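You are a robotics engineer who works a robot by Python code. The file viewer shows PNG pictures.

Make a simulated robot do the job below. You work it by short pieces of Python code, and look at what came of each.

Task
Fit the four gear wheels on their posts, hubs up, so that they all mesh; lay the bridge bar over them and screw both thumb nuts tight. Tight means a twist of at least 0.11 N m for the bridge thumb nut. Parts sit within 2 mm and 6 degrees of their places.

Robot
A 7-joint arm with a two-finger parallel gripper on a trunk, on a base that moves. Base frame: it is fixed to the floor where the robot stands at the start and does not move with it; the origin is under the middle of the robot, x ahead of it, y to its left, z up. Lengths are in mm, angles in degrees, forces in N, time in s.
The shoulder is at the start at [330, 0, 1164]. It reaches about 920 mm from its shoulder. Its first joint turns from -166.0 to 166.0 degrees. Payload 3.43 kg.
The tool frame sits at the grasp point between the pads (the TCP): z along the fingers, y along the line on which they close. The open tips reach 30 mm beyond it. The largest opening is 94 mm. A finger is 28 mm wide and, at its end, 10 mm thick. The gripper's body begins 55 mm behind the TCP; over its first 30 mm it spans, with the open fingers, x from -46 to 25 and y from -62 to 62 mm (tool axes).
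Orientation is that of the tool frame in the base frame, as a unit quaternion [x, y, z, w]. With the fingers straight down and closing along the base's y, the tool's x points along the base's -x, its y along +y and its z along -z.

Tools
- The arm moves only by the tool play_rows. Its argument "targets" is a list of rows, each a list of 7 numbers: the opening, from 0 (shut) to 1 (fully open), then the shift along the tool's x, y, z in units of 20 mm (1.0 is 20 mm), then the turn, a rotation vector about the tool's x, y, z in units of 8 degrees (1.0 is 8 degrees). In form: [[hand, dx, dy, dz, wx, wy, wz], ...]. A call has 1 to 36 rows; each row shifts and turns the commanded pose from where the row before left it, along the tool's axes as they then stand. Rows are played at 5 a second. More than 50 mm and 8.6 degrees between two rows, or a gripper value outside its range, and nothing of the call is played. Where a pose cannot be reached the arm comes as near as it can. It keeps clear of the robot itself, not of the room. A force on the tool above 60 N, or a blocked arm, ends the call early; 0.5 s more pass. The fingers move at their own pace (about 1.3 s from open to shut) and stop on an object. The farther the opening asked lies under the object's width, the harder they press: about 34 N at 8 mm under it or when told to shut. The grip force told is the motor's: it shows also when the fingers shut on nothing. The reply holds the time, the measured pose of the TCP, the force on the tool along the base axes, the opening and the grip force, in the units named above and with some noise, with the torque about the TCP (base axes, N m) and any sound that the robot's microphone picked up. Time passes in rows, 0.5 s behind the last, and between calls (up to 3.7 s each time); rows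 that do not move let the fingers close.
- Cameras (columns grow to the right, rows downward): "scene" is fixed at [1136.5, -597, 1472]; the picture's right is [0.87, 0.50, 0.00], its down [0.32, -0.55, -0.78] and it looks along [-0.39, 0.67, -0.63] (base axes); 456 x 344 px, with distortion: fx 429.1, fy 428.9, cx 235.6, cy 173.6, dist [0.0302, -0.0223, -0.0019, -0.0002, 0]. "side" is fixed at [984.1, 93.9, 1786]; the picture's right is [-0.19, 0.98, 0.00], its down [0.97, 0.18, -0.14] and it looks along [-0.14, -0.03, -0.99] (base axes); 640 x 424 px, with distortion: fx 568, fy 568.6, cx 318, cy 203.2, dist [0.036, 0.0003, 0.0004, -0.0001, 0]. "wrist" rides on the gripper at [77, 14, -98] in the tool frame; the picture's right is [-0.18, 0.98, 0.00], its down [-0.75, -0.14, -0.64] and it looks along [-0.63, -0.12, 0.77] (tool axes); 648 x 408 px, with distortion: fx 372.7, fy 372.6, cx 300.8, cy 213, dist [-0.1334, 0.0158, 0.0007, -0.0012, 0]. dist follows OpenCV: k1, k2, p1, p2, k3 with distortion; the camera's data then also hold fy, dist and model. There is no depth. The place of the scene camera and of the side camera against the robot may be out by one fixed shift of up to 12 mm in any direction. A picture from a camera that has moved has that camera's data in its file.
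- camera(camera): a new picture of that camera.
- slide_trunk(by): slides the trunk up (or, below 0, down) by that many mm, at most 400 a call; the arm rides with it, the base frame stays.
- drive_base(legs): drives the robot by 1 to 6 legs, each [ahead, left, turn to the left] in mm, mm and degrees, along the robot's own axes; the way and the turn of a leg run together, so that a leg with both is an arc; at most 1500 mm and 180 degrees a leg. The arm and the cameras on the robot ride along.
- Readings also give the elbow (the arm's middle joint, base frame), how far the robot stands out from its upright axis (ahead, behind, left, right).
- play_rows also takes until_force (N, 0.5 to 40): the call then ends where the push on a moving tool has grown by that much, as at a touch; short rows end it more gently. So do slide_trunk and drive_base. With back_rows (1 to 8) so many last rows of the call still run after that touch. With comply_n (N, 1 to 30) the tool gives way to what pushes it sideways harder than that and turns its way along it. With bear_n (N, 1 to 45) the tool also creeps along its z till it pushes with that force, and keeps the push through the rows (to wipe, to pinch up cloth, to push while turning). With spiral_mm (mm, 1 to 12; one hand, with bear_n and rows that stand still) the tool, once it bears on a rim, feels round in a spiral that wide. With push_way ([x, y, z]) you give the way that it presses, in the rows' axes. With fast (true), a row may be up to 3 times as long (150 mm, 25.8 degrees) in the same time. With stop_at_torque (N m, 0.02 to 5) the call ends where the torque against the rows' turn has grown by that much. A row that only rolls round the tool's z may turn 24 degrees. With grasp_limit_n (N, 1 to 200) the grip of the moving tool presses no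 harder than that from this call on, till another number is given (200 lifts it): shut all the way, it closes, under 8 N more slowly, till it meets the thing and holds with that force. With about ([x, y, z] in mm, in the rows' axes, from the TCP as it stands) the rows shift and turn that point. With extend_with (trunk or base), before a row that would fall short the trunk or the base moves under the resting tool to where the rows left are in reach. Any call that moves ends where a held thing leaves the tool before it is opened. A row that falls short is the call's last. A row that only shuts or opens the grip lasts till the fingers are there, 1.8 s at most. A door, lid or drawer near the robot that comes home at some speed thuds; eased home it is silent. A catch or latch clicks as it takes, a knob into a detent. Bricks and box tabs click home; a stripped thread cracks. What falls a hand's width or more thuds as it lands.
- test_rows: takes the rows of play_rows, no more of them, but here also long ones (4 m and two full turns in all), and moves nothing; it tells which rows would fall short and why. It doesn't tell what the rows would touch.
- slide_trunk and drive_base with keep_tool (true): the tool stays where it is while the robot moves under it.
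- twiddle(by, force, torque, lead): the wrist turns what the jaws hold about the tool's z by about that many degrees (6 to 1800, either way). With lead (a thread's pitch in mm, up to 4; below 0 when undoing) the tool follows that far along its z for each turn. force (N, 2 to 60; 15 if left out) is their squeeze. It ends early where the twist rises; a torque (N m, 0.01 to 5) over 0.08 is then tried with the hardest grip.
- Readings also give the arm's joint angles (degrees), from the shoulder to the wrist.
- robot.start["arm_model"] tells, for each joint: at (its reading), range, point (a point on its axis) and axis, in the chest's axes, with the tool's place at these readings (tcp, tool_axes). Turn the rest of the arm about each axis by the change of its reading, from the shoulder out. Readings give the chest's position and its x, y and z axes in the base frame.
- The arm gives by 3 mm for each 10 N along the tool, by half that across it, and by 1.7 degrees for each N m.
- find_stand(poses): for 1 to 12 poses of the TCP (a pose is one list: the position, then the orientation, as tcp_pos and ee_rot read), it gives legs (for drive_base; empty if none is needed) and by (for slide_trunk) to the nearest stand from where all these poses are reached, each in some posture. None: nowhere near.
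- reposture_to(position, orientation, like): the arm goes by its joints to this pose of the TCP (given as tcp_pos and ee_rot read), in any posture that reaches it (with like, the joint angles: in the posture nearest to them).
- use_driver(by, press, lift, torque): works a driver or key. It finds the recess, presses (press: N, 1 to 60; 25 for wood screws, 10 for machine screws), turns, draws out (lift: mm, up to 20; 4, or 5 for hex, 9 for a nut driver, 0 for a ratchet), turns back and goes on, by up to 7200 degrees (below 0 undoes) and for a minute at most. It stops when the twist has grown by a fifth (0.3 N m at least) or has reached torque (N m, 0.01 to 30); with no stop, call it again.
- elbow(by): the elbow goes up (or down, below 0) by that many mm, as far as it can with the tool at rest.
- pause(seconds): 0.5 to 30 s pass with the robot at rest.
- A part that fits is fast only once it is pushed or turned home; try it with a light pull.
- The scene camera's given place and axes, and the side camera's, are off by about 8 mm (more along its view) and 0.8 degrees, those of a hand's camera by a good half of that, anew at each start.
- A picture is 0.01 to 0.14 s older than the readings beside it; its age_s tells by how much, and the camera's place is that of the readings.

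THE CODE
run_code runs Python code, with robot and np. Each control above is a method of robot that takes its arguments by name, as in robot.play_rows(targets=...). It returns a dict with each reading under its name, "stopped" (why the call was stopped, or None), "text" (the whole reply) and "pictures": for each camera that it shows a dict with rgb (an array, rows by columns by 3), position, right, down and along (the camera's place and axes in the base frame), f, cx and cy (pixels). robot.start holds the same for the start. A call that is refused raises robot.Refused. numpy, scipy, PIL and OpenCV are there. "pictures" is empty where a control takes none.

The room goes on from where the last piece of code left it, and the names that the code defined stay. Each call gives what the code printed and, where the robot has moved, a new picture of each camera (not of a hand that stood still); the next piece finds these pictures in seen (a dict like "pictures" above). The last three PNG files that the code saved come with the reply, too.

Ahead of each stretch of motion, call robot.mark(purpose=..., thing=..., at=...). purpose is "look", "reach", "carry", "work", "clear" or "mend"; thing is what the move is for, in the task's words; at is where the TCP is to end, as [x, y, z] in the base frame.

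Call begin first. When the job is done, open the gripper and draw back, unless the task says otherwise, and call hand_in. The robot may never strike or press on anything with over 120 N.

Request:
begin()

```text
The code runs in /workdir/runs/start0.
time_s: 0.0
tcp_pos: [606.6, -248.8, 1125.2]
ee_rot: [-0.001, 1.0, 0.0, 0.0]
force: [0.3, -0.9, -0.5]
wrist_torque: [0.02, -0.01, -0.01]
finger_gap: 94.0
gripper_force: 0.1
joint angles: [-10.0, 90.6, 62.7, 110.7, -101.0, -115.2, -103.4]
elbow: [701.9, 33.9, 1183.8]
trunk travel left (down, up): [-359.0, 251.0]
robot x, y, heading: [3.3, -1.5, -0.1]
stands out: [766.0, 450.0, 290.0, 312.0]
chest position: [330.3, -0.7, 1165.1]
chest axes: [[1.0, 0.0, -0.0002], [0.0, 1.0, 0.0], [0.0002, 0.0, 1.0]]
at 0 s; pictures: scene, wrist, side
```

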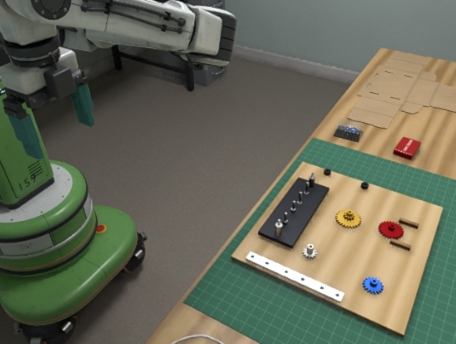

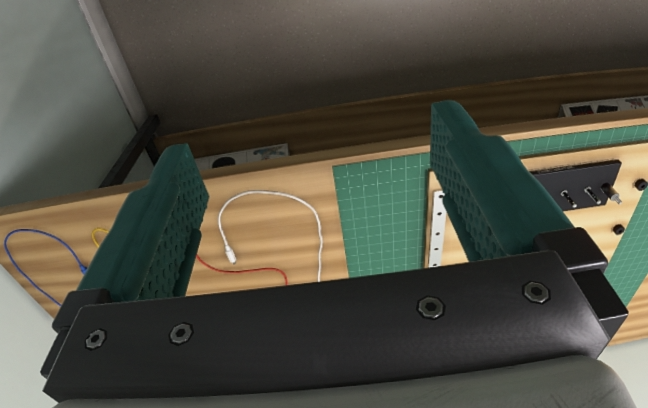

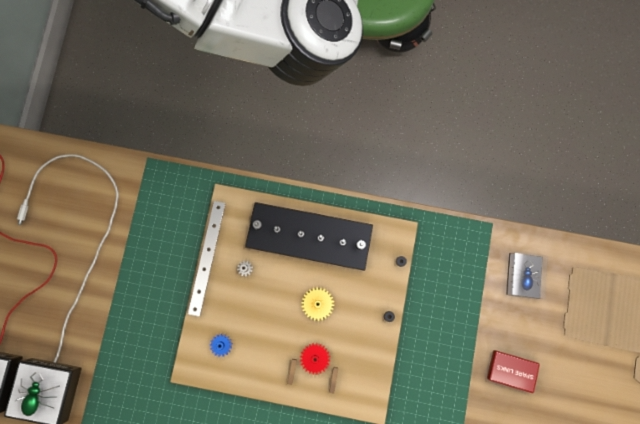

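```python
import cv2, json
from PIL import Image
s=robot.start
print(s.keys())
for k,v in s.items():
    if k not in('pictures',): print(k, v)
P=s['pictures']
for k,v in P.items():
    print(k,{a:b for a,b in v.items() if a!='rgb'})
def crop(p,box,sc,name):
    im=Image.fromarray(p['rgb'] if isinstance(p,dict) else p).crop(box)
    im=im.resize((im.width*sc,im.height*sc),Image.BICUBIC); im.save(name)
crop(P['side'],(160,170,430,424),4,'a.png')
crop(P['scene'],(220,150,456,344),5,'b.png')
```

```text
dict_keys(['stopped', 'text', 'time_s', 'tcp_pos', 'ee_rot', 'force', 'wrist_torque', 'finger_gap', 'gripper_force', 'joint angles', 'elbow', 'trunk travel left (down, up)', 'robot x, y, heading', 'stands out', 'chest position', 'chest axes', 'pictures', 'arm_model'])
stopped None
text time_s: 0.0
tcp_pos: [606.6, -248.8, 1125.2]
ee_rot: [-0.001, 1.0, 0.0, 0.0]
force: [0.3, -0.9, -0.5]
wrist_torque: [0.02, -0.01, -0.01]
finger_gap: 94.0
gripper_force: 0.1
joint angles: [-10.0, 90.6, 62.7, 110.7, -101.0, -115.2, -103.4]
elbow: [701.9, 33.9, 1183.8]
trunk travel left (down, up): [-359.0, 251.0]
robot x, y, heading: [3.3, -1.5, -0.1]
stands out: [766.0, 450.0, 290.0, 312.0]
chest position: [330.3, -0.7, 1165.1]
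chest axes: [[1.0, 0.0, -0.0002], [0.0, 1.0, 0.0], [0.0002, 0.0, 1.0]]
time_s 0.0
tcp_pos [606.6, -248.8, 1125.2]
ee_rot [-0.001, 1.0, 0.0, 0.0]
force [0.3, -0.9, -0.5]
wrist_torque [0.02, -0.01, -0.01]
finger_gap 94.0
gripper_force 0.1
joint angles [-10.0, 90.6, 62.7, 110.7, -101.0, -115.2, -103.4]
elbow [701.9, 33.9, 1183.8]
trunk travel left (down, up) [-359.0, 251.0]
robot x, y, heading [3.3, -1.5, -0.1]
stands out [766.0, 450.0, 290.0, 312.0]
chest position [330.3, -0.7, 1165.1]
chest axes [[1.0, 0.0, -0.0002], [0.0, 1.0, 0.0], [0.0002, 0.0, 1.0]]
arm_model {'at': [-10.02, 90.64, 62.7, 110.72, -101.02, -115.17, -103.36], 'range': [[-164.0, 164.0], [-66.0, 124.0], [-147.0, 147.0], [2.0, 147.0], [-164.0, 164.0], [-115.0, 115.0], [-172.0, 172.0]], 'point': [[-0.3, 0.0, 100.3], [-0.2, 0.0, 0.3], [109.4, 19.4, 1.6], [370.7, 31.7, 21.7], [385.3, -66.5, 72.9], [275.7, -248.7, 168.0], [275.7, -248.7, 98.0]], 'axis': [[0.0002, 0.0, -1.0], [0.1741, -0.9847, 0.0], [0.9847, 0.174, 0.0114], [0.0898, -0.4499, -0.8886], [-0.2085, -0.8809, 0.4249], [-0.9731, 0.2304, 0.0001], [0.0, 0.0004, -1.0]], 'slides': [False, False, False, False, False, False, False], 'tcp': [275.7, -248.7, -37.0], 'tool_axes': [[-1.0, -0.0006, 0.0], [-0.0006, 1.0, 0.0004], [0.0, 0.0004, -1.0]]}
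scene {'position': array([1136.5, -597. , 1472. ]), 'right': array([0.8651, 0.5016, 0.    ]), 'down': array([ 0.3165, -0.5459, -0.7758]), 'along': array([-0.3891,  0.6711, -0.631 ]), 'f': 429.1, 'cx': 235.6, 'cy': 173.6, 'fy': 428.9, 'dist': array([ 0.0302, -0.0223, -0.0019, -0.0002,  0.    ]), 'model': 'radial', 'age_s': 0.112}
wrist {'position': array([ 529.7, -234.2, 1224.8]), 'right': array([ 0.1839,  0.9829, -0.0011]), 'down': array([ 0.7543, -0.1403,  0.6414]), 'along': array([ 0.6302, -0.1187, -0.7672]), 'f': 372.7, 'cx': 300.8, 'cy': 213.0, 'fy': 372.6, 'dist': array([-0.1334,  0.0158,  0.0007, -0.0012,  0.    ]), 'model': 'radial', 'age_s': 0.052}
side {'position': array([ 984.1,   93.9, 1786. ]), 'right': array([-0.1864,  0.9825,  0.    ]), 'down': array([ 0.9726,  0.1846, -0.1415]), 'along': array([-0.139 , -0.0264, -0.9899]), 'f': 568.0, 'cx': 318.0, 'cy': 203.2, 'fy': 568.6, 'dist': array([ 0.036 ,  0.0003,  0.0004, -0.0001,  0.    ]), 'model': 'radial', 'age_s': 0.084}
at 0 s; pictures: a.png, b.png
```

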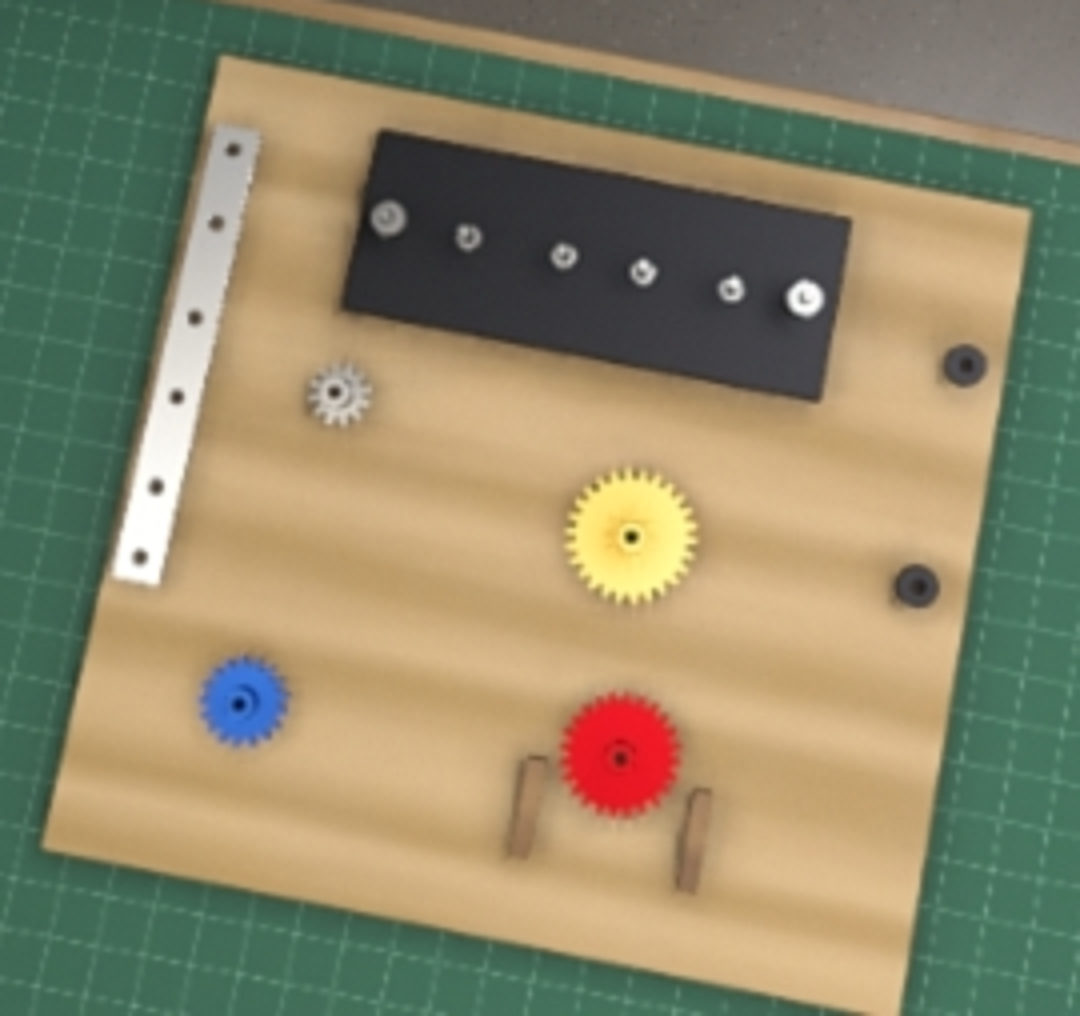

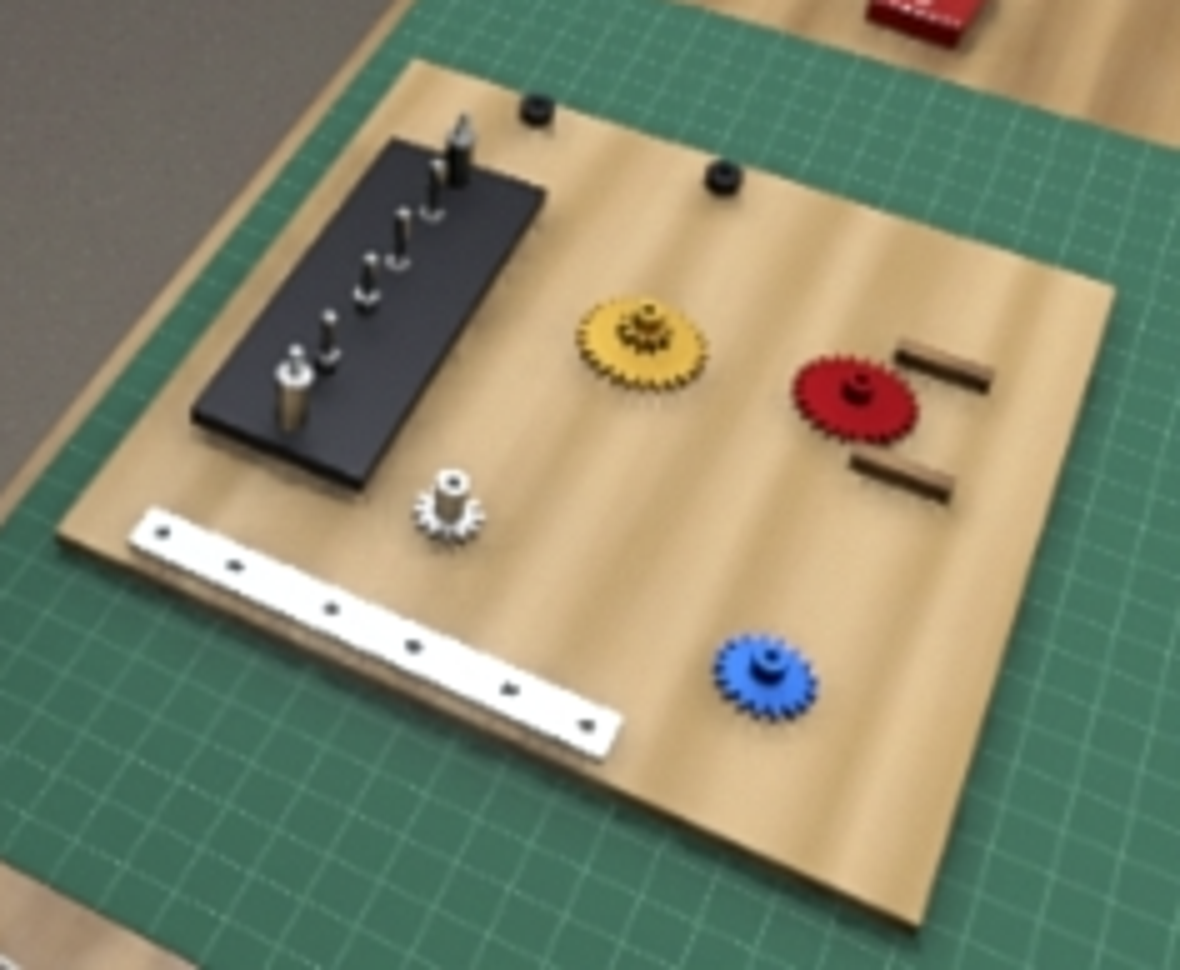

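```python
from scipy.spatial.transform import Rotation as Rot
from scipy.optimize import least_squares
def K(p): return np.array([[p['f'],0,p['cx']],[0,p.get('fy',p['f']),p['cy']],[0,0,1.]])
def Rc(p):
    R=np.array([p['right'],p['down'],p['along']]); u,_,vt=np.linalg.svd(R); return u@vt
def proj(p,X):
    X=np.atleast_2d(np.array(X,float)); Xc=(X-p['position'])@Rc(p).T
    return cv2.projectPoints(Xc,np.zeros(3),np.zeros(3),K(p),np.array(p['dist']))[0].reshape(-1,2)
def ray(p,uv):
    n=cv2.undistortPointsIter(np.array(uv,float).reshape(-1,1,2),K(p),np.array(p['dist']),None,None,(3,50,1e-9)).reshape(-1,2)
    d=np.c_[n,np.ones(len(n))]@Rc(p); return d/np.linalg.norm(d,axis=1)[:,None]
def onz(p,uv,z):
    d=ray(p,uv); return p['position']+d*((z-p['position'][2])/d[:,2])[:,None]
def tri(obs):
    A=np.zeros((3,3));b=np.zeros(3)
    for p,uv in obs:
        d=ray(p,uv)[0];M=np.eye(3)-np.outer(d,d);A+=M;b+=M@p['position']
    X=np.linalg.solve(A,b)
    return X,[np.round(proj(p,X)[0]-uv,1) for p,uv in obs]
def avg(cam,n=8):
    ims=[];ps=[]
    for i in range(n):
        r=robot.camera(camera=cam);p=r['pictures'][cam];ims.append(p['rgb'].astype(float));ps.append(p)
    q=dict(p);q['f32']=np.mean(ims,0);q['rgb']=np.clip(q['f32']+.5,0,255).astype(np.uint8)
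    for k in('position','right','down','along'): q[k]=np.mean([x[k] for x in ps],0)
    return q
import time
t=time.time()
S0=avg('side',12);C0=avg('scene',12);W0=avg('wrist',8)
print(time.time()-t, robot.camera(camera='side')['text'])
def crop(p,box,sc,name,gam=1):
    a=p['rgb'] if isinstance(p,dict) else p
    if gam!=1: a=(255*(np.clip(p['f32'] if isinstance(p,dict) and 'f32' in p else a,0,255)/255.)**gam).astype(np.uint8)
    im=Image.fromarray(a).crop(box)
    im=im.resize((im.width*sc,im.height*sc),Image.LANCZOS); im.save(name); return im
crop(S0,(230,190,380,330),8,'a.png',.8)
crop(C0,(250,160,380,270),9,'b.png',.7)
crop(C0,(325,195,425,305),9,'c.png',.7)
```

```text
12.235522985458374 taken
at 0 s; pictures: a.png, b.png, c.png
```

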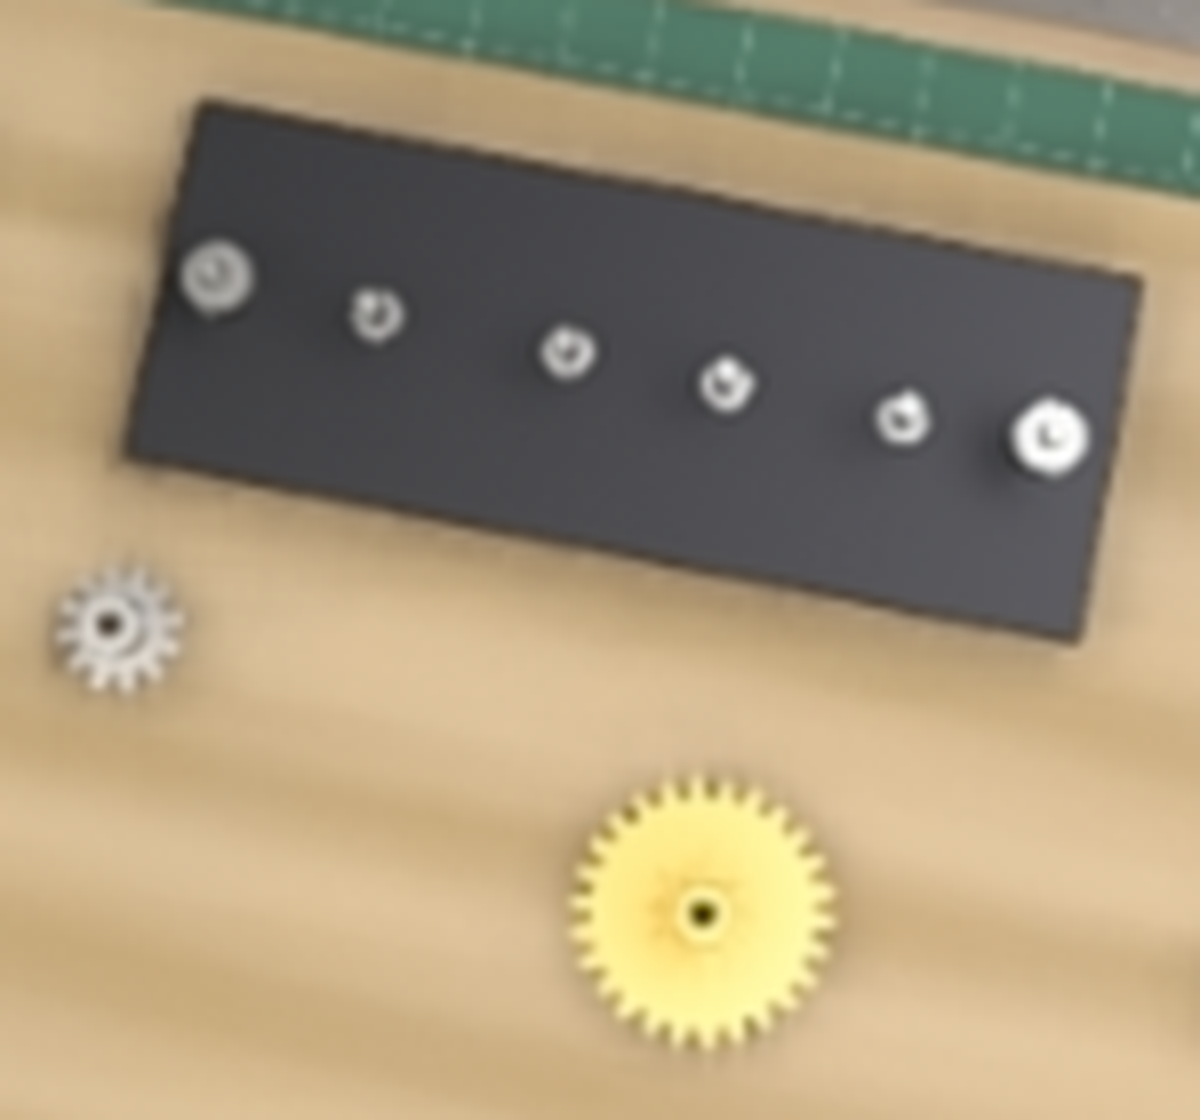

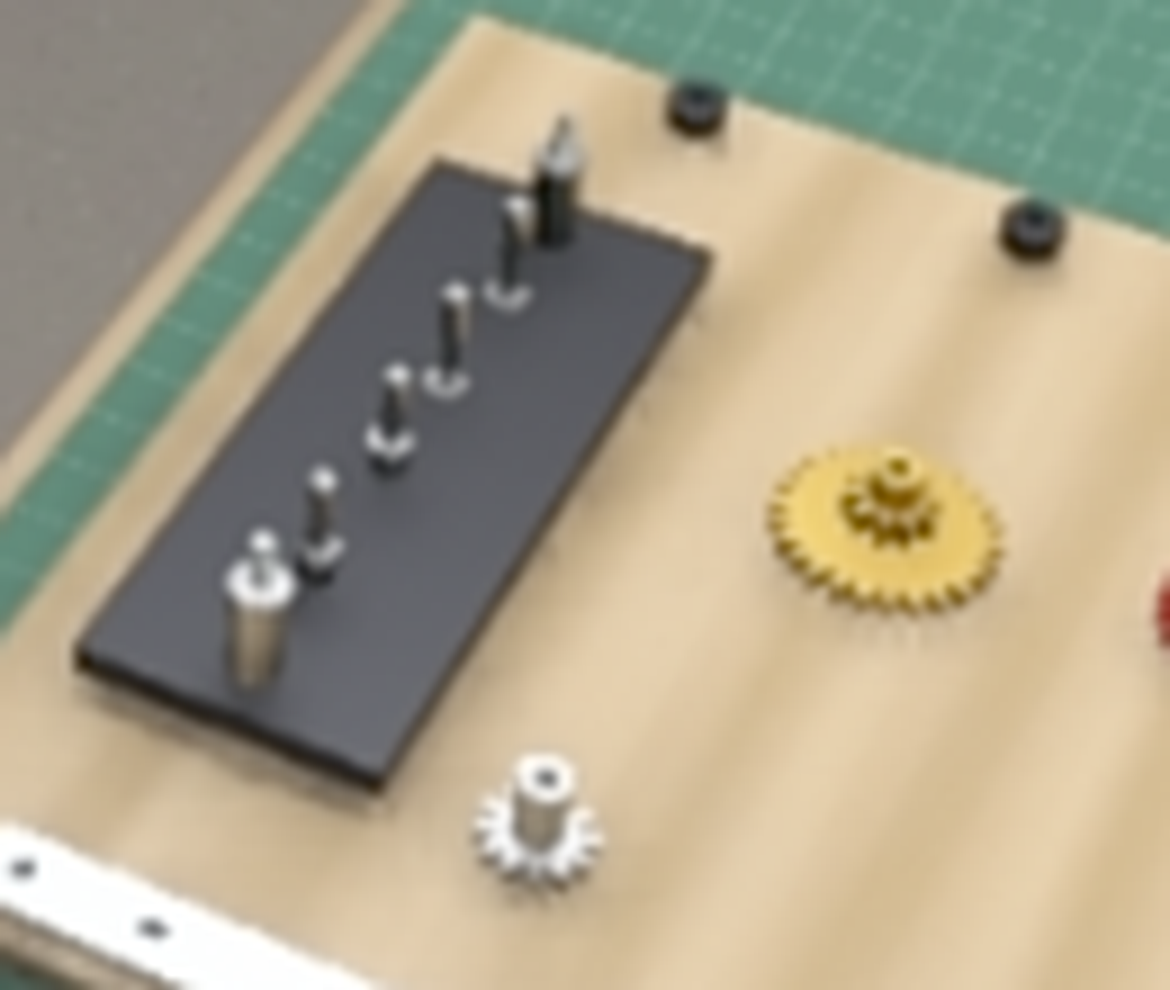

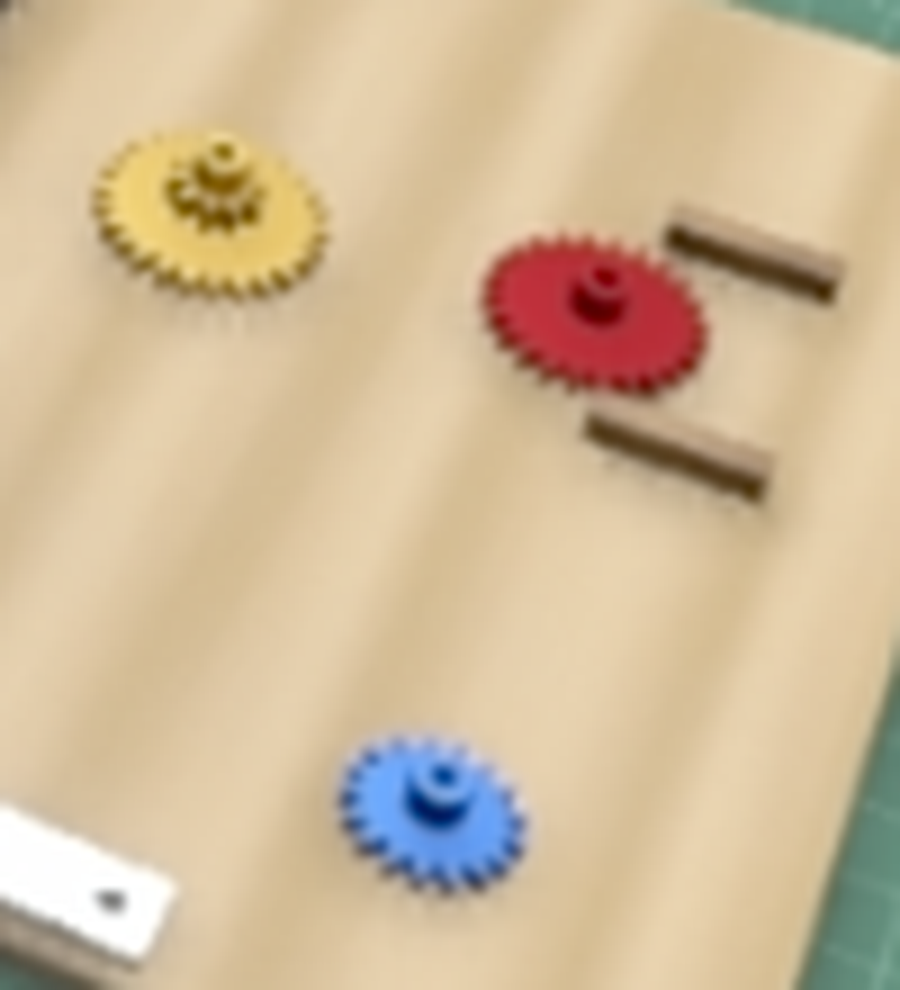

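```python
def uc(box,sc,X,Y): return np.array([box[0]+(X+.5)/sc-.5,box[1]+(Y+.5)/sc-.5])
sa=lambda X,Y:uc((160,170),4,X,Y); sb=lambda X,Y:uc((230,190),8,X,Y)
ca=lambda X,Y:uc((220,150),5,X,Y); cb=lambda X,Y:uc((250,160),9,X,Y); cc=lambda X,Y:uc((325,195),9,X,Y)
F={'board00':(sa(221,56),ca(57,530)),'board01':(sa(1031,211),ca(415,60)),'board10':(sa(42,848),ca(920,925)),
'plate00':(sb(200,98),cb(76,652)),'plate01':(sb(1143,277),cb(437,158)),'plate11':(sb(1080,643),cb(713,252)),'plate10':(sb(124,457),cb(380,773)),
'pilA':(sb(217,276),cb(260,582)),'pilB':(sb(1050,436),cb(560,155)),
'col1':(sb(377,315),cb(319,549)),'col2':(sb(568,352),cb(390,439)),'col3':(sb(727,384),cb(446,381)),'col4':(sb(903,418),cb(508,292)),
'white':(sb(109,624),cb(546,778)),'yellow':(sb(703,913),cb(899,466)),'red':(sa(620,758),cc(605,278)),'blue':(sa(239,704),cc(444,776)),
'nut1':(sa(966,365),cb(698,98)),'nut2':(sa(918,586),cb(1034,219)),
'h0':(sa(233,149),ca(162,532)),'h1':(sa(216,223),ca(235,566)),'h2':(sa(195,317),ca(331,608)),'h3':(sa(177,397),ca(413,646)),'h4':(sa(156,486),ca(510,689)),'h5':(sa(140,557),ca(587,724)),
'blkA':(sa(526,808),cc(680,440)),'blkB':(sa(695,841),cc(757,238))}
X0={}
for k,(a,b) in F.items():
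    X,e=tri([(S0,a),(C0,b)]);X0[k]=X;print(k,X.round(1),e)
for seq in (['pilA','col1','col2','col3','col4','pilB'],['h%d'%i for i in range(6)]):
    print([round(np.linalg.norm((X0[a]-X0[b])[:2]),1) for a,b in zip(seq,seq[1:])])
crop(W0,(410,130,648,290),5,'a.png',.8)
```

```text
board00 [ 846.4 -116.1  804.3] [array([0. , 0.3]), array([-0.3, -0.1])]
board01 [847.  243.9 801.8] [array([0. , 0.2]), array([-0.1, -0. ])]
board10 [1185.  -117.6  805.6] [array([ 0. , -0.4]), array([0.4, 0.1])]
plate00 [866.5 -40.  813.2] [array([0.1, 0.5]), array([-0.4, -0.1])]
plate01 [866.6 166.9 813.6] [array([0. , 0.4]), array([-0.3, -0.1])]
plate11 [945.1 167.  814.1] [array([-0. , -0.1]), array([0.1, 0. ])]
plate10 [944.4 -40.3 815.6] [array([-0. , -0.1]), array([0.1, 0. ])]
pilA [905.3 -25.1 842.8] [array([0. , 0.1]), array([-0., -0.])]
pilB [905.5 151.4 841.6] [array([0., 0.]), array([-0., -0.])]
col1 [905.8   7.7 824.9] [array([0. , 0.2]), array([-0.1, -0. ])]
col2 [905.7  48.9 826.1] [array([-0. , -0.1]), array([0., 0.])]
col3 [905.8  83.3 817.7] [array([0. , 0.2]), array([-0.1, -0. ])]
col4 [906.1 121.5 818. ] [array([0. , 0.2]), array([-0.2, -0. ])]
white [979.8 -34.4 828.5] [array([0., 0.]), array([-0., -0.])]
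yellow [1015.    98.8  828.4] [array([-0. , -0.1]), array([0.1, 0. ])]
red [1103.7  110.9  820.4] [array([ 0. , -0.3]), array([0.3, 0. ])]
blue [1111.5  -47.6  821.4] [array([ 0. , -0.3]), array([0.3, 0.1])]
nut1 [918.6 225.4 814.2] [array([0., 0.]), array([-0., -0.])]
nut2 [1012.9  220.7  814.7] [array([-0. , -0.1]), array([0.1, 0. ])]
h0 [ 886.  -101.   811.1] [array([0. , 0.2]), array([-0.1, -0. ])]
h1 [ 918.7 -101.5  810.8] [array([0. , 0.1]), array([-0.1, -0. ])]
h2 [ 959.7 -101.6  811.4] [array([0., 0.]), array([-0., -0.])]
h3 [ 994.  -102.   811.2] [array([-0. , -0.2]), array([0.1, 0. ])]
h4 [1032.2 -102.4  811.9] [array([ 0., -0.]), array([0., 0.])]
h5 [1062.  -102.6  811.9] [array([ 0. , -0.2]), array([0.1, 0. ])]
blkA [1131.1   76.6  813.4] [array([ 0. , -0.6]), array([0.5, 0.1])]
blkB [1131.   147.6  815.3] [array([ 0. , -0.4]), array([0.3, 0. ])]
[np.float64(32.8), np.float64(41.3), np.float64(34.3), np.float64(38.2), np.float64(29.9)]
[np.float64(32.6), np.float64(41.0), np.float64(34.2), np.float64(38.3), np.float64(29.7)]
at 0 s; pictures: a.png
```

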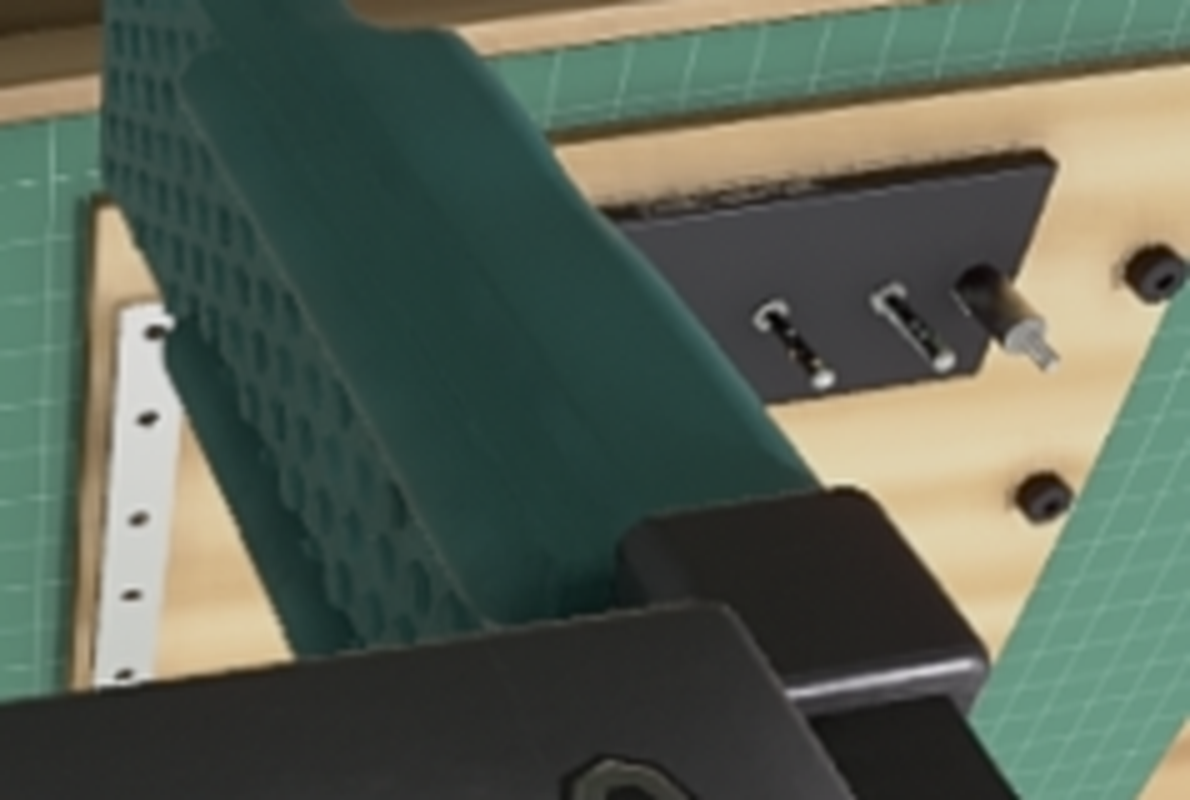

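```python
from scipy.ndimage import map_coordinates
def samp(p,X):
    uv=proj(p,X.reshape(-1,3));a=p.get('f32',p['rgb']).astype(float)
    return np.stack([map_coordinates(a[...,c],[uv[:,1],uv[:,0]],order=1,mode='nearest') for c in range(3)],-1).reshape(X.shape[:-1]+(3,))
th=np.arange(720)*np.pi/360
for k,rr in (('yellow',26.5),('red',24),('blue',17),('white',11.5)):
    c=X0[k].copy();c[2]=811
    best=[]
    for r in np.arange(rr-2,rr+2.1,1):
        v=samp(S0,c+np.c_[r*np.cos(th),r*np.sin(th),0*th]);f=np.fft.rfft(v,axis=0);m=np.linalg.norm(np.abs(f),axis=1);n=8+np.argmax(m[8:40]);best.append((r,int(n),int(m[n]/360)))
    print(k,best)
for i in range(4):
    r=robot.camera(camera='wrist');p=r['pictures']['wrist'];print(r.keys(),p['position'],p['along'],p['right'])
print('base front',onz(S0,[(400,40),(410,53)],150), 'table edge',onz(S0,[(150,150),(490,215)],795))
q0=[0,1,0,0]
def Ryaw(a): return Rot.from_euler('z',a,degrees=True)*Rot.from_quat(q0)
poses=[[1015,99,850,*q0],[1104,111,842,*q0],[1111,-48,842,*q0],[1104,111,920,*q0],[905,8,860,*q0],[905,121,860,*q0],[974,-102,836,*q0],[905,63,870,*Ryaw(90).as_quat()],[918,225,836,*q0],[1013,221,836,*q0],[905,-25,880,*q0],[905,151,920,*q0]]
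print(robot.find_stand(poses=[[float(x) for x in p] for p in poses]))
crop(W0,(0,0,648,408),2,'a.png',.7)
crop(C0,(0,0,240,180),5,'b.png',.7)
```

```text
yellow [(np.float64(24.5), 26, 37), (np.float64(25.5), 26, 45), (np.float64(26.5), 26, 44), (np.float64(27.5), 26, 31), (np.float64(28.5), 26, 16)]
red [(np.float64(22.0), 24, 12), (np.float64(23.0), 24, 15), (np.float64(24.0), 24, 16), (np.float64(25.0), 24, 12), (np.float64(26.0), 24, 7)]
blue [(np.float64(15.0), 16, 6), (np.float64(16.0), 16, 8), (np.float64(17.0), 17, 11), (np.float64(18.0), 17, 12), (np.float64(19.0), 17, 8)]
white [(np.float64(9.5), 12, 13), (np.float64(10.5), 12, 23), (np.float64(11.5), 12, 29), (np.float64(12.5), 12, 28), (np.float64(13.5), 12, 17)]
dict_keys(['stopped', 'text', 'taken', 'pictures']) [ 529.7 -234.2 1224.8] [ 0.6302 -0.1187 -0.7672] [ 0.1839  0.9829 -0.0011]
dict_keys(['stopped', 'text', 'taken', 'pictures']) [ 529.7 -234.2 1224.8] [ 0.6302 -0.1187 -0.7672] [ 0.1839  0.9829 -0.0011]
dict_keys(['stopped', 'text', 'taken', 'pictures']) [ 529.7 -234.2 1224.8] [ 0.6302 -0.1187 -0.7672] [ 0.1839  0.9829 -0.0011]
dict_keys(['stopped', 'text', 'taken', 'pictures']) [ 529.7 -234.2 1224.8] [ 0.6302 -0.1187 -0.7672] [ 0.1839  0.9829 -0.0011]
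base front [[218.9300962  201.0302103  150.        ]
 [253.83675823 237.53691669 150.        ]] table edge [[ 806.76507695 -244.15550657  795.        ]
 [ 809.22635955  367.36079351  795.        ]]
{'stopped': None, 'text': 'legs: [[225.0, 0.0, 0.0]]\nby: 0.0', 'legs': [[225.0, 0.0, 0.0]], 'by': 0.0, 'pictures': {}}
at 0 s; pictures: scene, wrist, side, a.png, b.png
```

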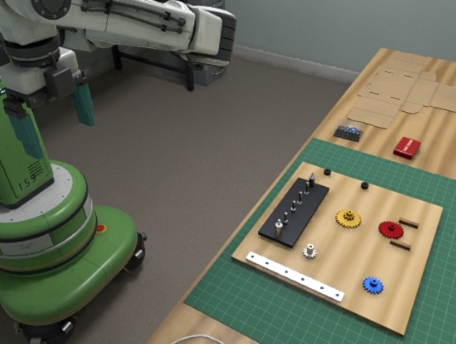

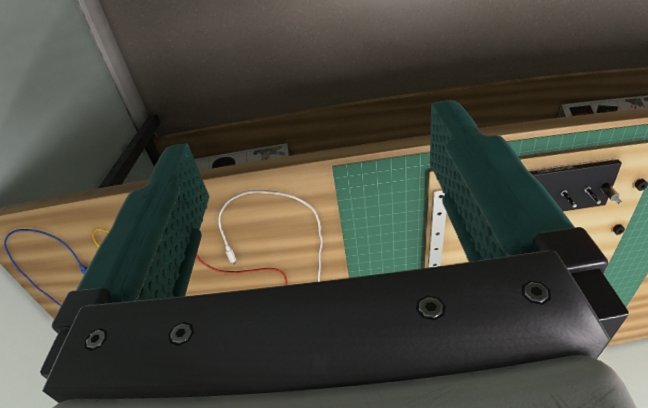

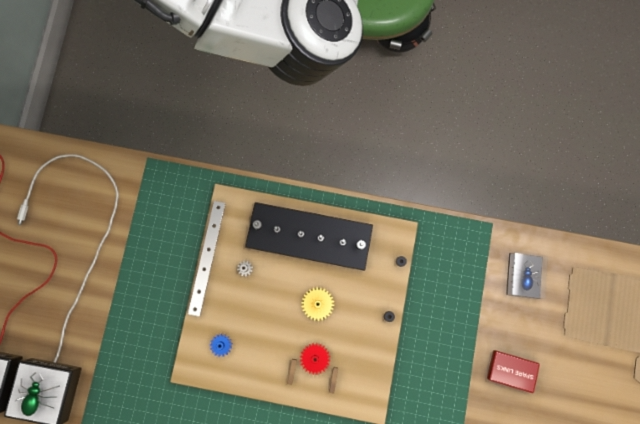

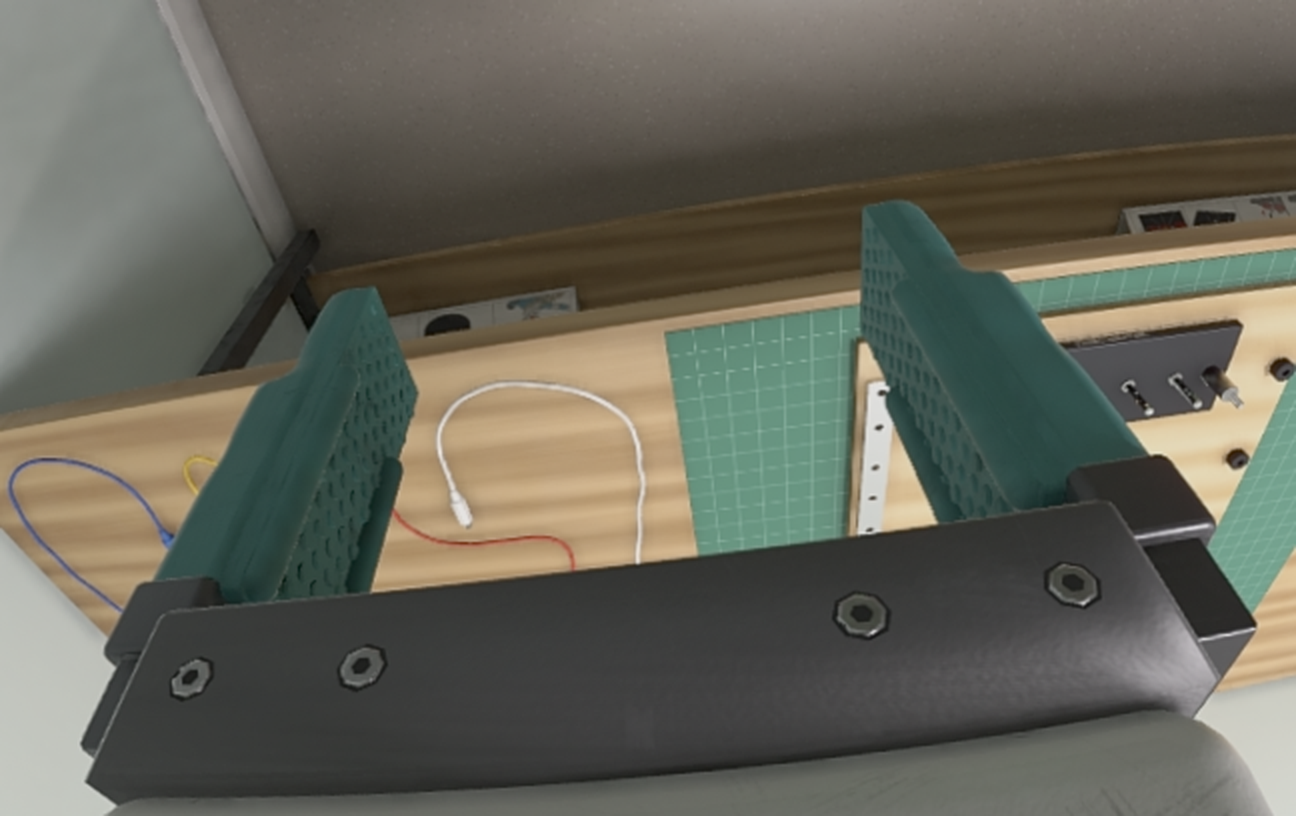

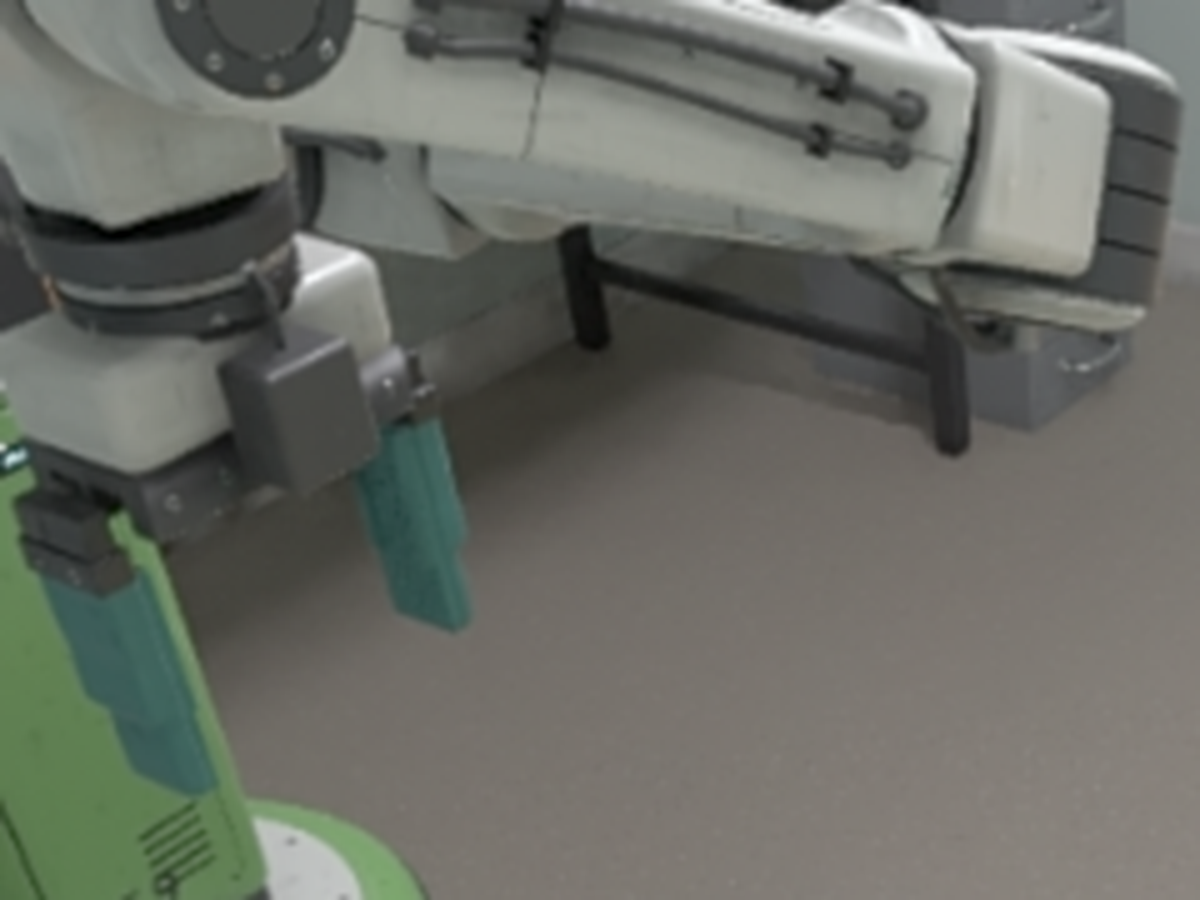

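```python
from scipy.spatial.transform import Slerp
def mkrows(p0,R0,path):
    # path: list of (pos,Rot,grip) one per row
    rows=[];p=np.array(p0,float);R=R0
    for q,Q,g in path:
        d=R.inv().apply(np.array(q)-p)/20;w=np.degrees((R.inv()*Q).as_rotvec())/8
        rows.append([float(g),*map(float,d),*map(float,w)]);p=np.array(q,float);R=Q
    return rows
p0=np.array(s['tcp_pos']);R0=Rot.from_quat(s['ee_rot'])
for off in (225,260):
    o=np.array([off,0,0])
    seqs=[[([905,60,950],0),([1015,99,850],0),([905,83,860],0),([980,-34,850],0),([905,121,860],0),([1104,111,842],0),([1104,111,910],0),([905,49,860],0),([1111,-48,842],0),([1111,-48,910],0),([905,8,860],0),([974,-102,836],0),([905,63,870],90),([918,225,836],90),([905,151,880],90)],
    [([905,60,950],0),([905,151,880],-60),([905,151,880],90),([905,151,880],180),([1013,221,836],90),([1013,221,836],0),([905,-25,880],0),([905,-25,880],120)]]
    for sq in seqs:
        print(off,robot.test_rows(targets=mkrows(p0,R0,[(np.array(a)-o,Ryaw(b),1) for a,b in sq]))['text'])
```

```text
225 every row is in reach
225 would fall short: row 4, 5 (row 4: joint 6, 7 at its end (1 is at the shoulder); short by 1.0 mm and 31.0 degrees; another posture of the arm reaches the last pose; with extend_with the robot looks for a place from which the rows are in reach)
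260 every row is in reach
260 would fall short: row 4, 5, 8 (row 4: joint 6, 7 at its end (1 is at the shoulder); short by 1.0 mm and 33.0 degrees; another posture of the arm reaches the last pose; with extend_with the robot looks for a place from which the rows are in reach)
at 0 s; pictures: scene, wrist, side
```

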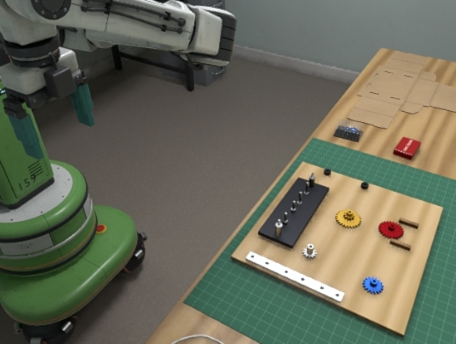

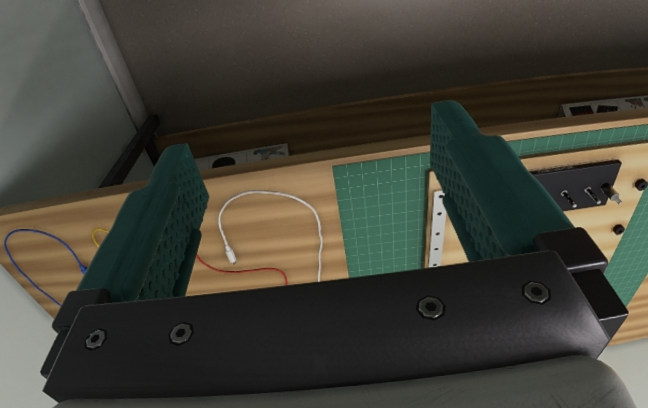

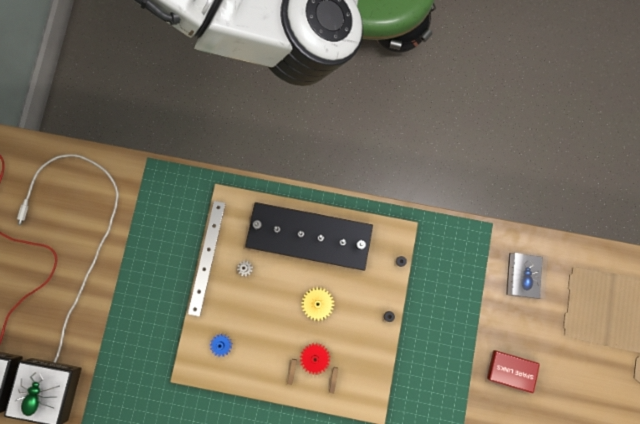

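```python
robot.mark(purpose='reach',thing='yellow gear wheel',at=[832,-249,1125])
r=robot.drive_base(legs=[[225,0,0]]);print(r['text']);last=r
W1=avg('wrist',6)
print(W1['position'],Rot.from_quat(r['ee_rot']).inv().apply(W1['position']-r['tcp_pos']))
crop(W1,(0,0,648,408),2,'a.png',.8)
```

```text
time_s: 2.4
tcp_pos: [827.5, -247.0, 1125.8]
ee_rot: [-0.002, 1.0, 0.0, -0.001]
force: [-0.6, 0.2, -0.1]
wrist_torque: [-0.01, -0.02, 0.0]
finger_gap: 94.0
gripper_force: 0.1
joint angles: [-10.0, 90.6, 62.7, 110.7, -101.0, -115.2, -103.4]
elbow: [923.7, 31.8, 1185.6]
trunk travel left (down, up): [-359.0, 251.0]
robot x, y, heading: [219.6, -0.2, 0.3]
stands out: [766.0, 450.0, 290.0, 312.0]
chest position: [551.8, 0.9, 1163.2]
chest axes: [[1.0, 0.0016, 0.0], [-0.0016, 1.0, 0.0], [0.0, 0.0, 1.0]]
[ 749.2 -233.3 1223.6] [ 78.4400163   14.01348003 -97.64325998]
at 2 s; pictures: scene, wrist, side, a.png
```

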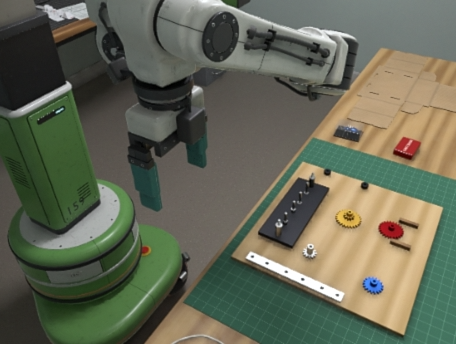

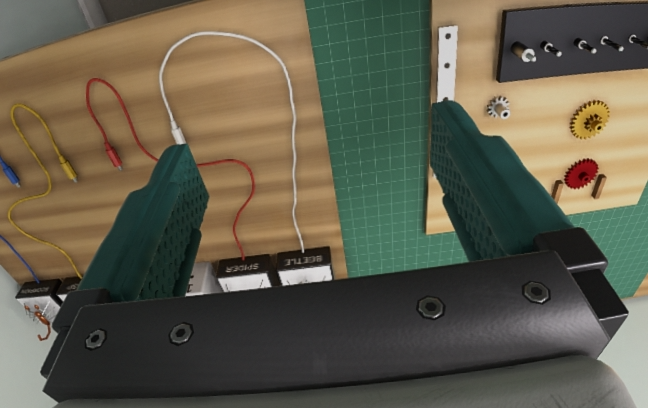

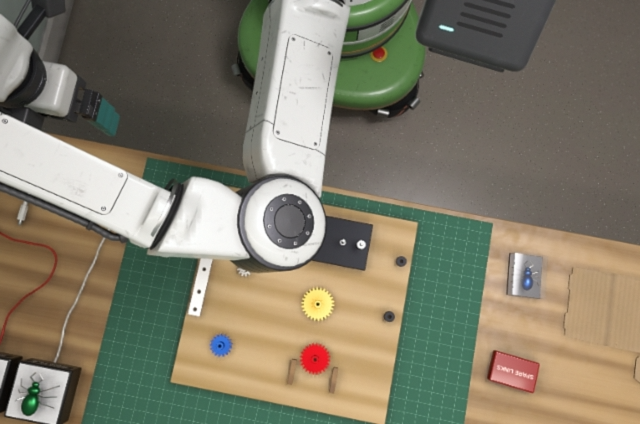

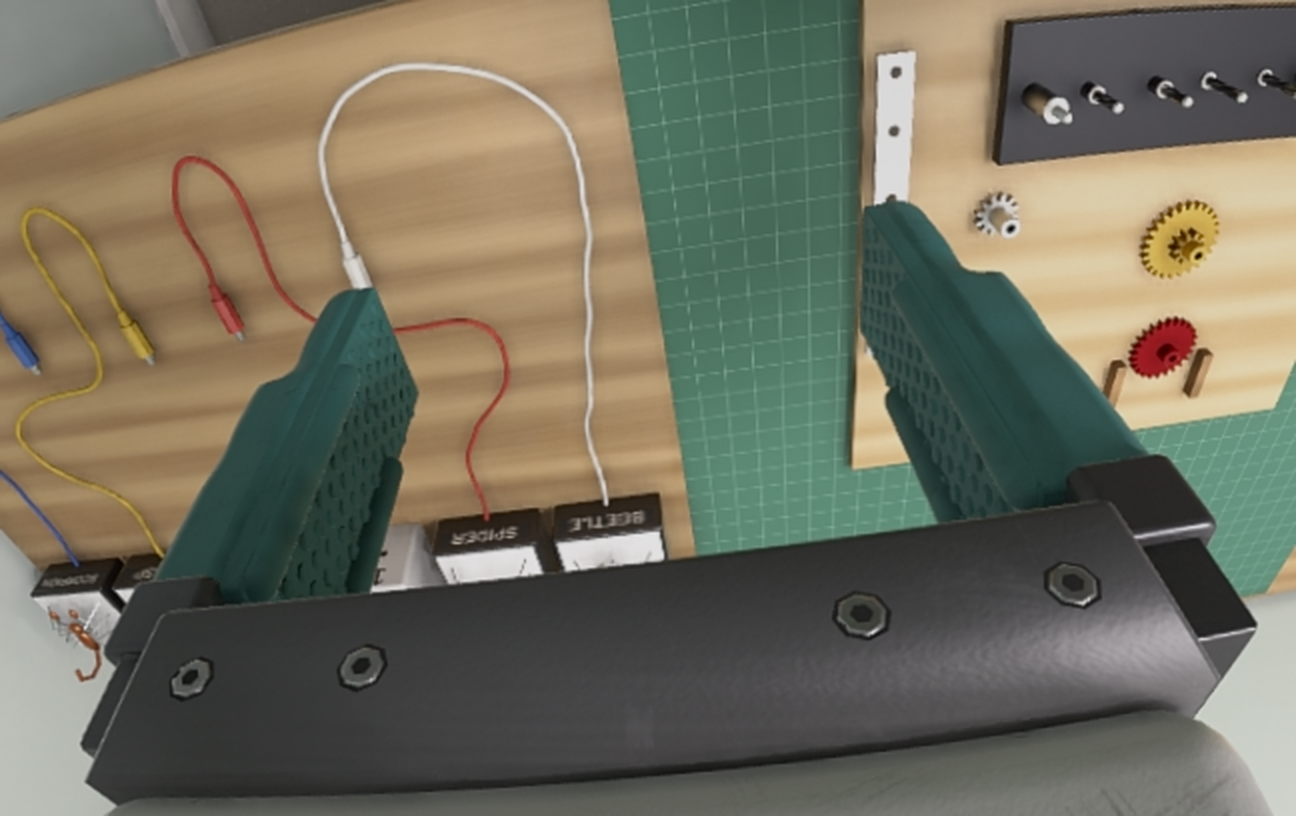

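```python
from scipy.interpolate import BSpline
print(seen['wrist']['position'])
cmdp=np.array([826.9,-247.2,1124.0]);cmdR=Rot.from_quat(last['ee_rot']);cmdg=1.0
LOG=[]
def curve(pts,n=400):
    pts=np.array(pts,float);k=min(2,len(pts)-1);m=len(pts)
    t=np.r_[np.zeros(k),np.linspace(0,1,m-k+1),np.ones(k)]
    return BSpline(t,pts,k)(np.linspace(0,1,n))
def plan(pts,R=None,g=None,step=36,rstep=8,gspan=(0,1),rspan=(0,1),ease=True,nmin=1):
    R=cmdR if R is None else R; g=cmdg if g is None else g
    c=curve([cmdp]+[np.array(p,float) for p in pts]);L=np.r_[0,np.cumsum(np.linalg.norm(np.diff(c,axis=0),axis=1))]
    ang=np.degrees((cmdR.inv()*R).magnitude());k=1.5 if ease else 1
    n=max(nmin,int(np.ceil(k*L[-1]/step)),int(np.ceil(k*ang/rstep/(rspan[1]-rspan[0]))))
    out=[];rv=(cmdR.inv()*R).as_rotvec()
    sm=(lambda u:u*u*(3-2*u)) if ease else (lambda u:u)
    for i in range(1,n+1):
        u=i/n;d=sm(u)*L[-1];p=np.array([np.interp(d,L,c[:,j]) for j in range(3)]) if L[-1]>1e-6 else c[-1]
        ur=sm(np.clip((u-rspan[0])/(rspan[1]-rspan[0]),0,1));ug=np.clip((u-gspan[0])/(gspan[1]-gspan[0]),0,1)
        out.append((p,cmdR*Rot.from_rotvec(rv*ur),cmdg+(g-cmdg)*ug))
    return out
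def brief(r):
    print('  stopped:',r['stopped'],'| tcp',r['tcp_pos'],'cmd',cmdp.round(1),'rot',r['ee_rot'],'F',r['force'],'T',r['wrist_torque'],'gap',r['finger_gap'],r['gripper_force'],'t',r['time_s'])
    for l in r['text'].split('\n'):
        if l.split(':')[0] not in('time_s','tcp_pos','ee_rot','force','wrist_torque','finger_gap','gripper_force','elbow','robot x, y, heading','stands out','chest position','chest axes'): print('   ',l)
def play(path,**kw):
    global cmdp,cmdR,cmdg,last
    r=robot.play_rows(targets=mkrows(cmdp,cmdR,path),**kw)
    cmdp,cmdR,cmdg=np.array(path[-1][0],float),path[-1][1],path[-1][2];last=r
    LOG.append((cmdp.copy(),cmdR,r));brief(r);return r
def go(pts,R=None,g=None,opts={},**kw): return play(plan(pts,R,g,**kw),**opts)
V={}
def snap(name,n=6,gam=.8,show=True):
    w=avg('wrist',n);w['cmdp']=cmdp.copy();w['cmdR']=cmdR;w['tcp']=np.array(last['tcp_pos']);w['q']=last['ee_rot'];V[name]=w
    print(name,'cam',w['position'].round(1),'cam-cmd',cmdR.inv().apply(w['position']-cmdp).round(1),'cam-tcp',cmdR.inv().apply(w['position']-w['tcp']).round(1))
    if show: crop(w,(0,0,648,408),2,'w.png',gam)
    return w
robot.mark(purpose='reach',thing='yellow gear wheel',at=[1015,99,850])
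r=go([[880,-80,1030],[925,40,965]],Ryaw(0),g=0.6)
print(r['pictures'].keys(),[p['position'] for p in r['pictures'].values()])
snap('w2');
```

```text
[ 749.2 -233.3 1223.6]
  stopped: None | tcp [924.9, 40.0, 967.8] cmd [925.  40. 965.] rot [0.001, 1.0, -0.001, 0.0] F [-0.7, -1.0, 0.9] T [0.02, -0.04, -0.02] gap 55.4 0.1 t 6.7
    joint angles: [-63.4, 81.5, 82.2, 116.6, -85.9, -100.5, -52.2]
    joints allow a turn about the tool's z of: [30.0, -120.0]
    trunk travel left (down, up): [-359.0, 251.0]
dict_keys([]) []
w2 cam [ 848.3   55.2 1065.8] cam-cmd [  76.7   15.2 -100.8] cam-tcp [ 76.6  15.2 -98. ]
at 7 s; pictures: scene, wrist, side, w.png
```

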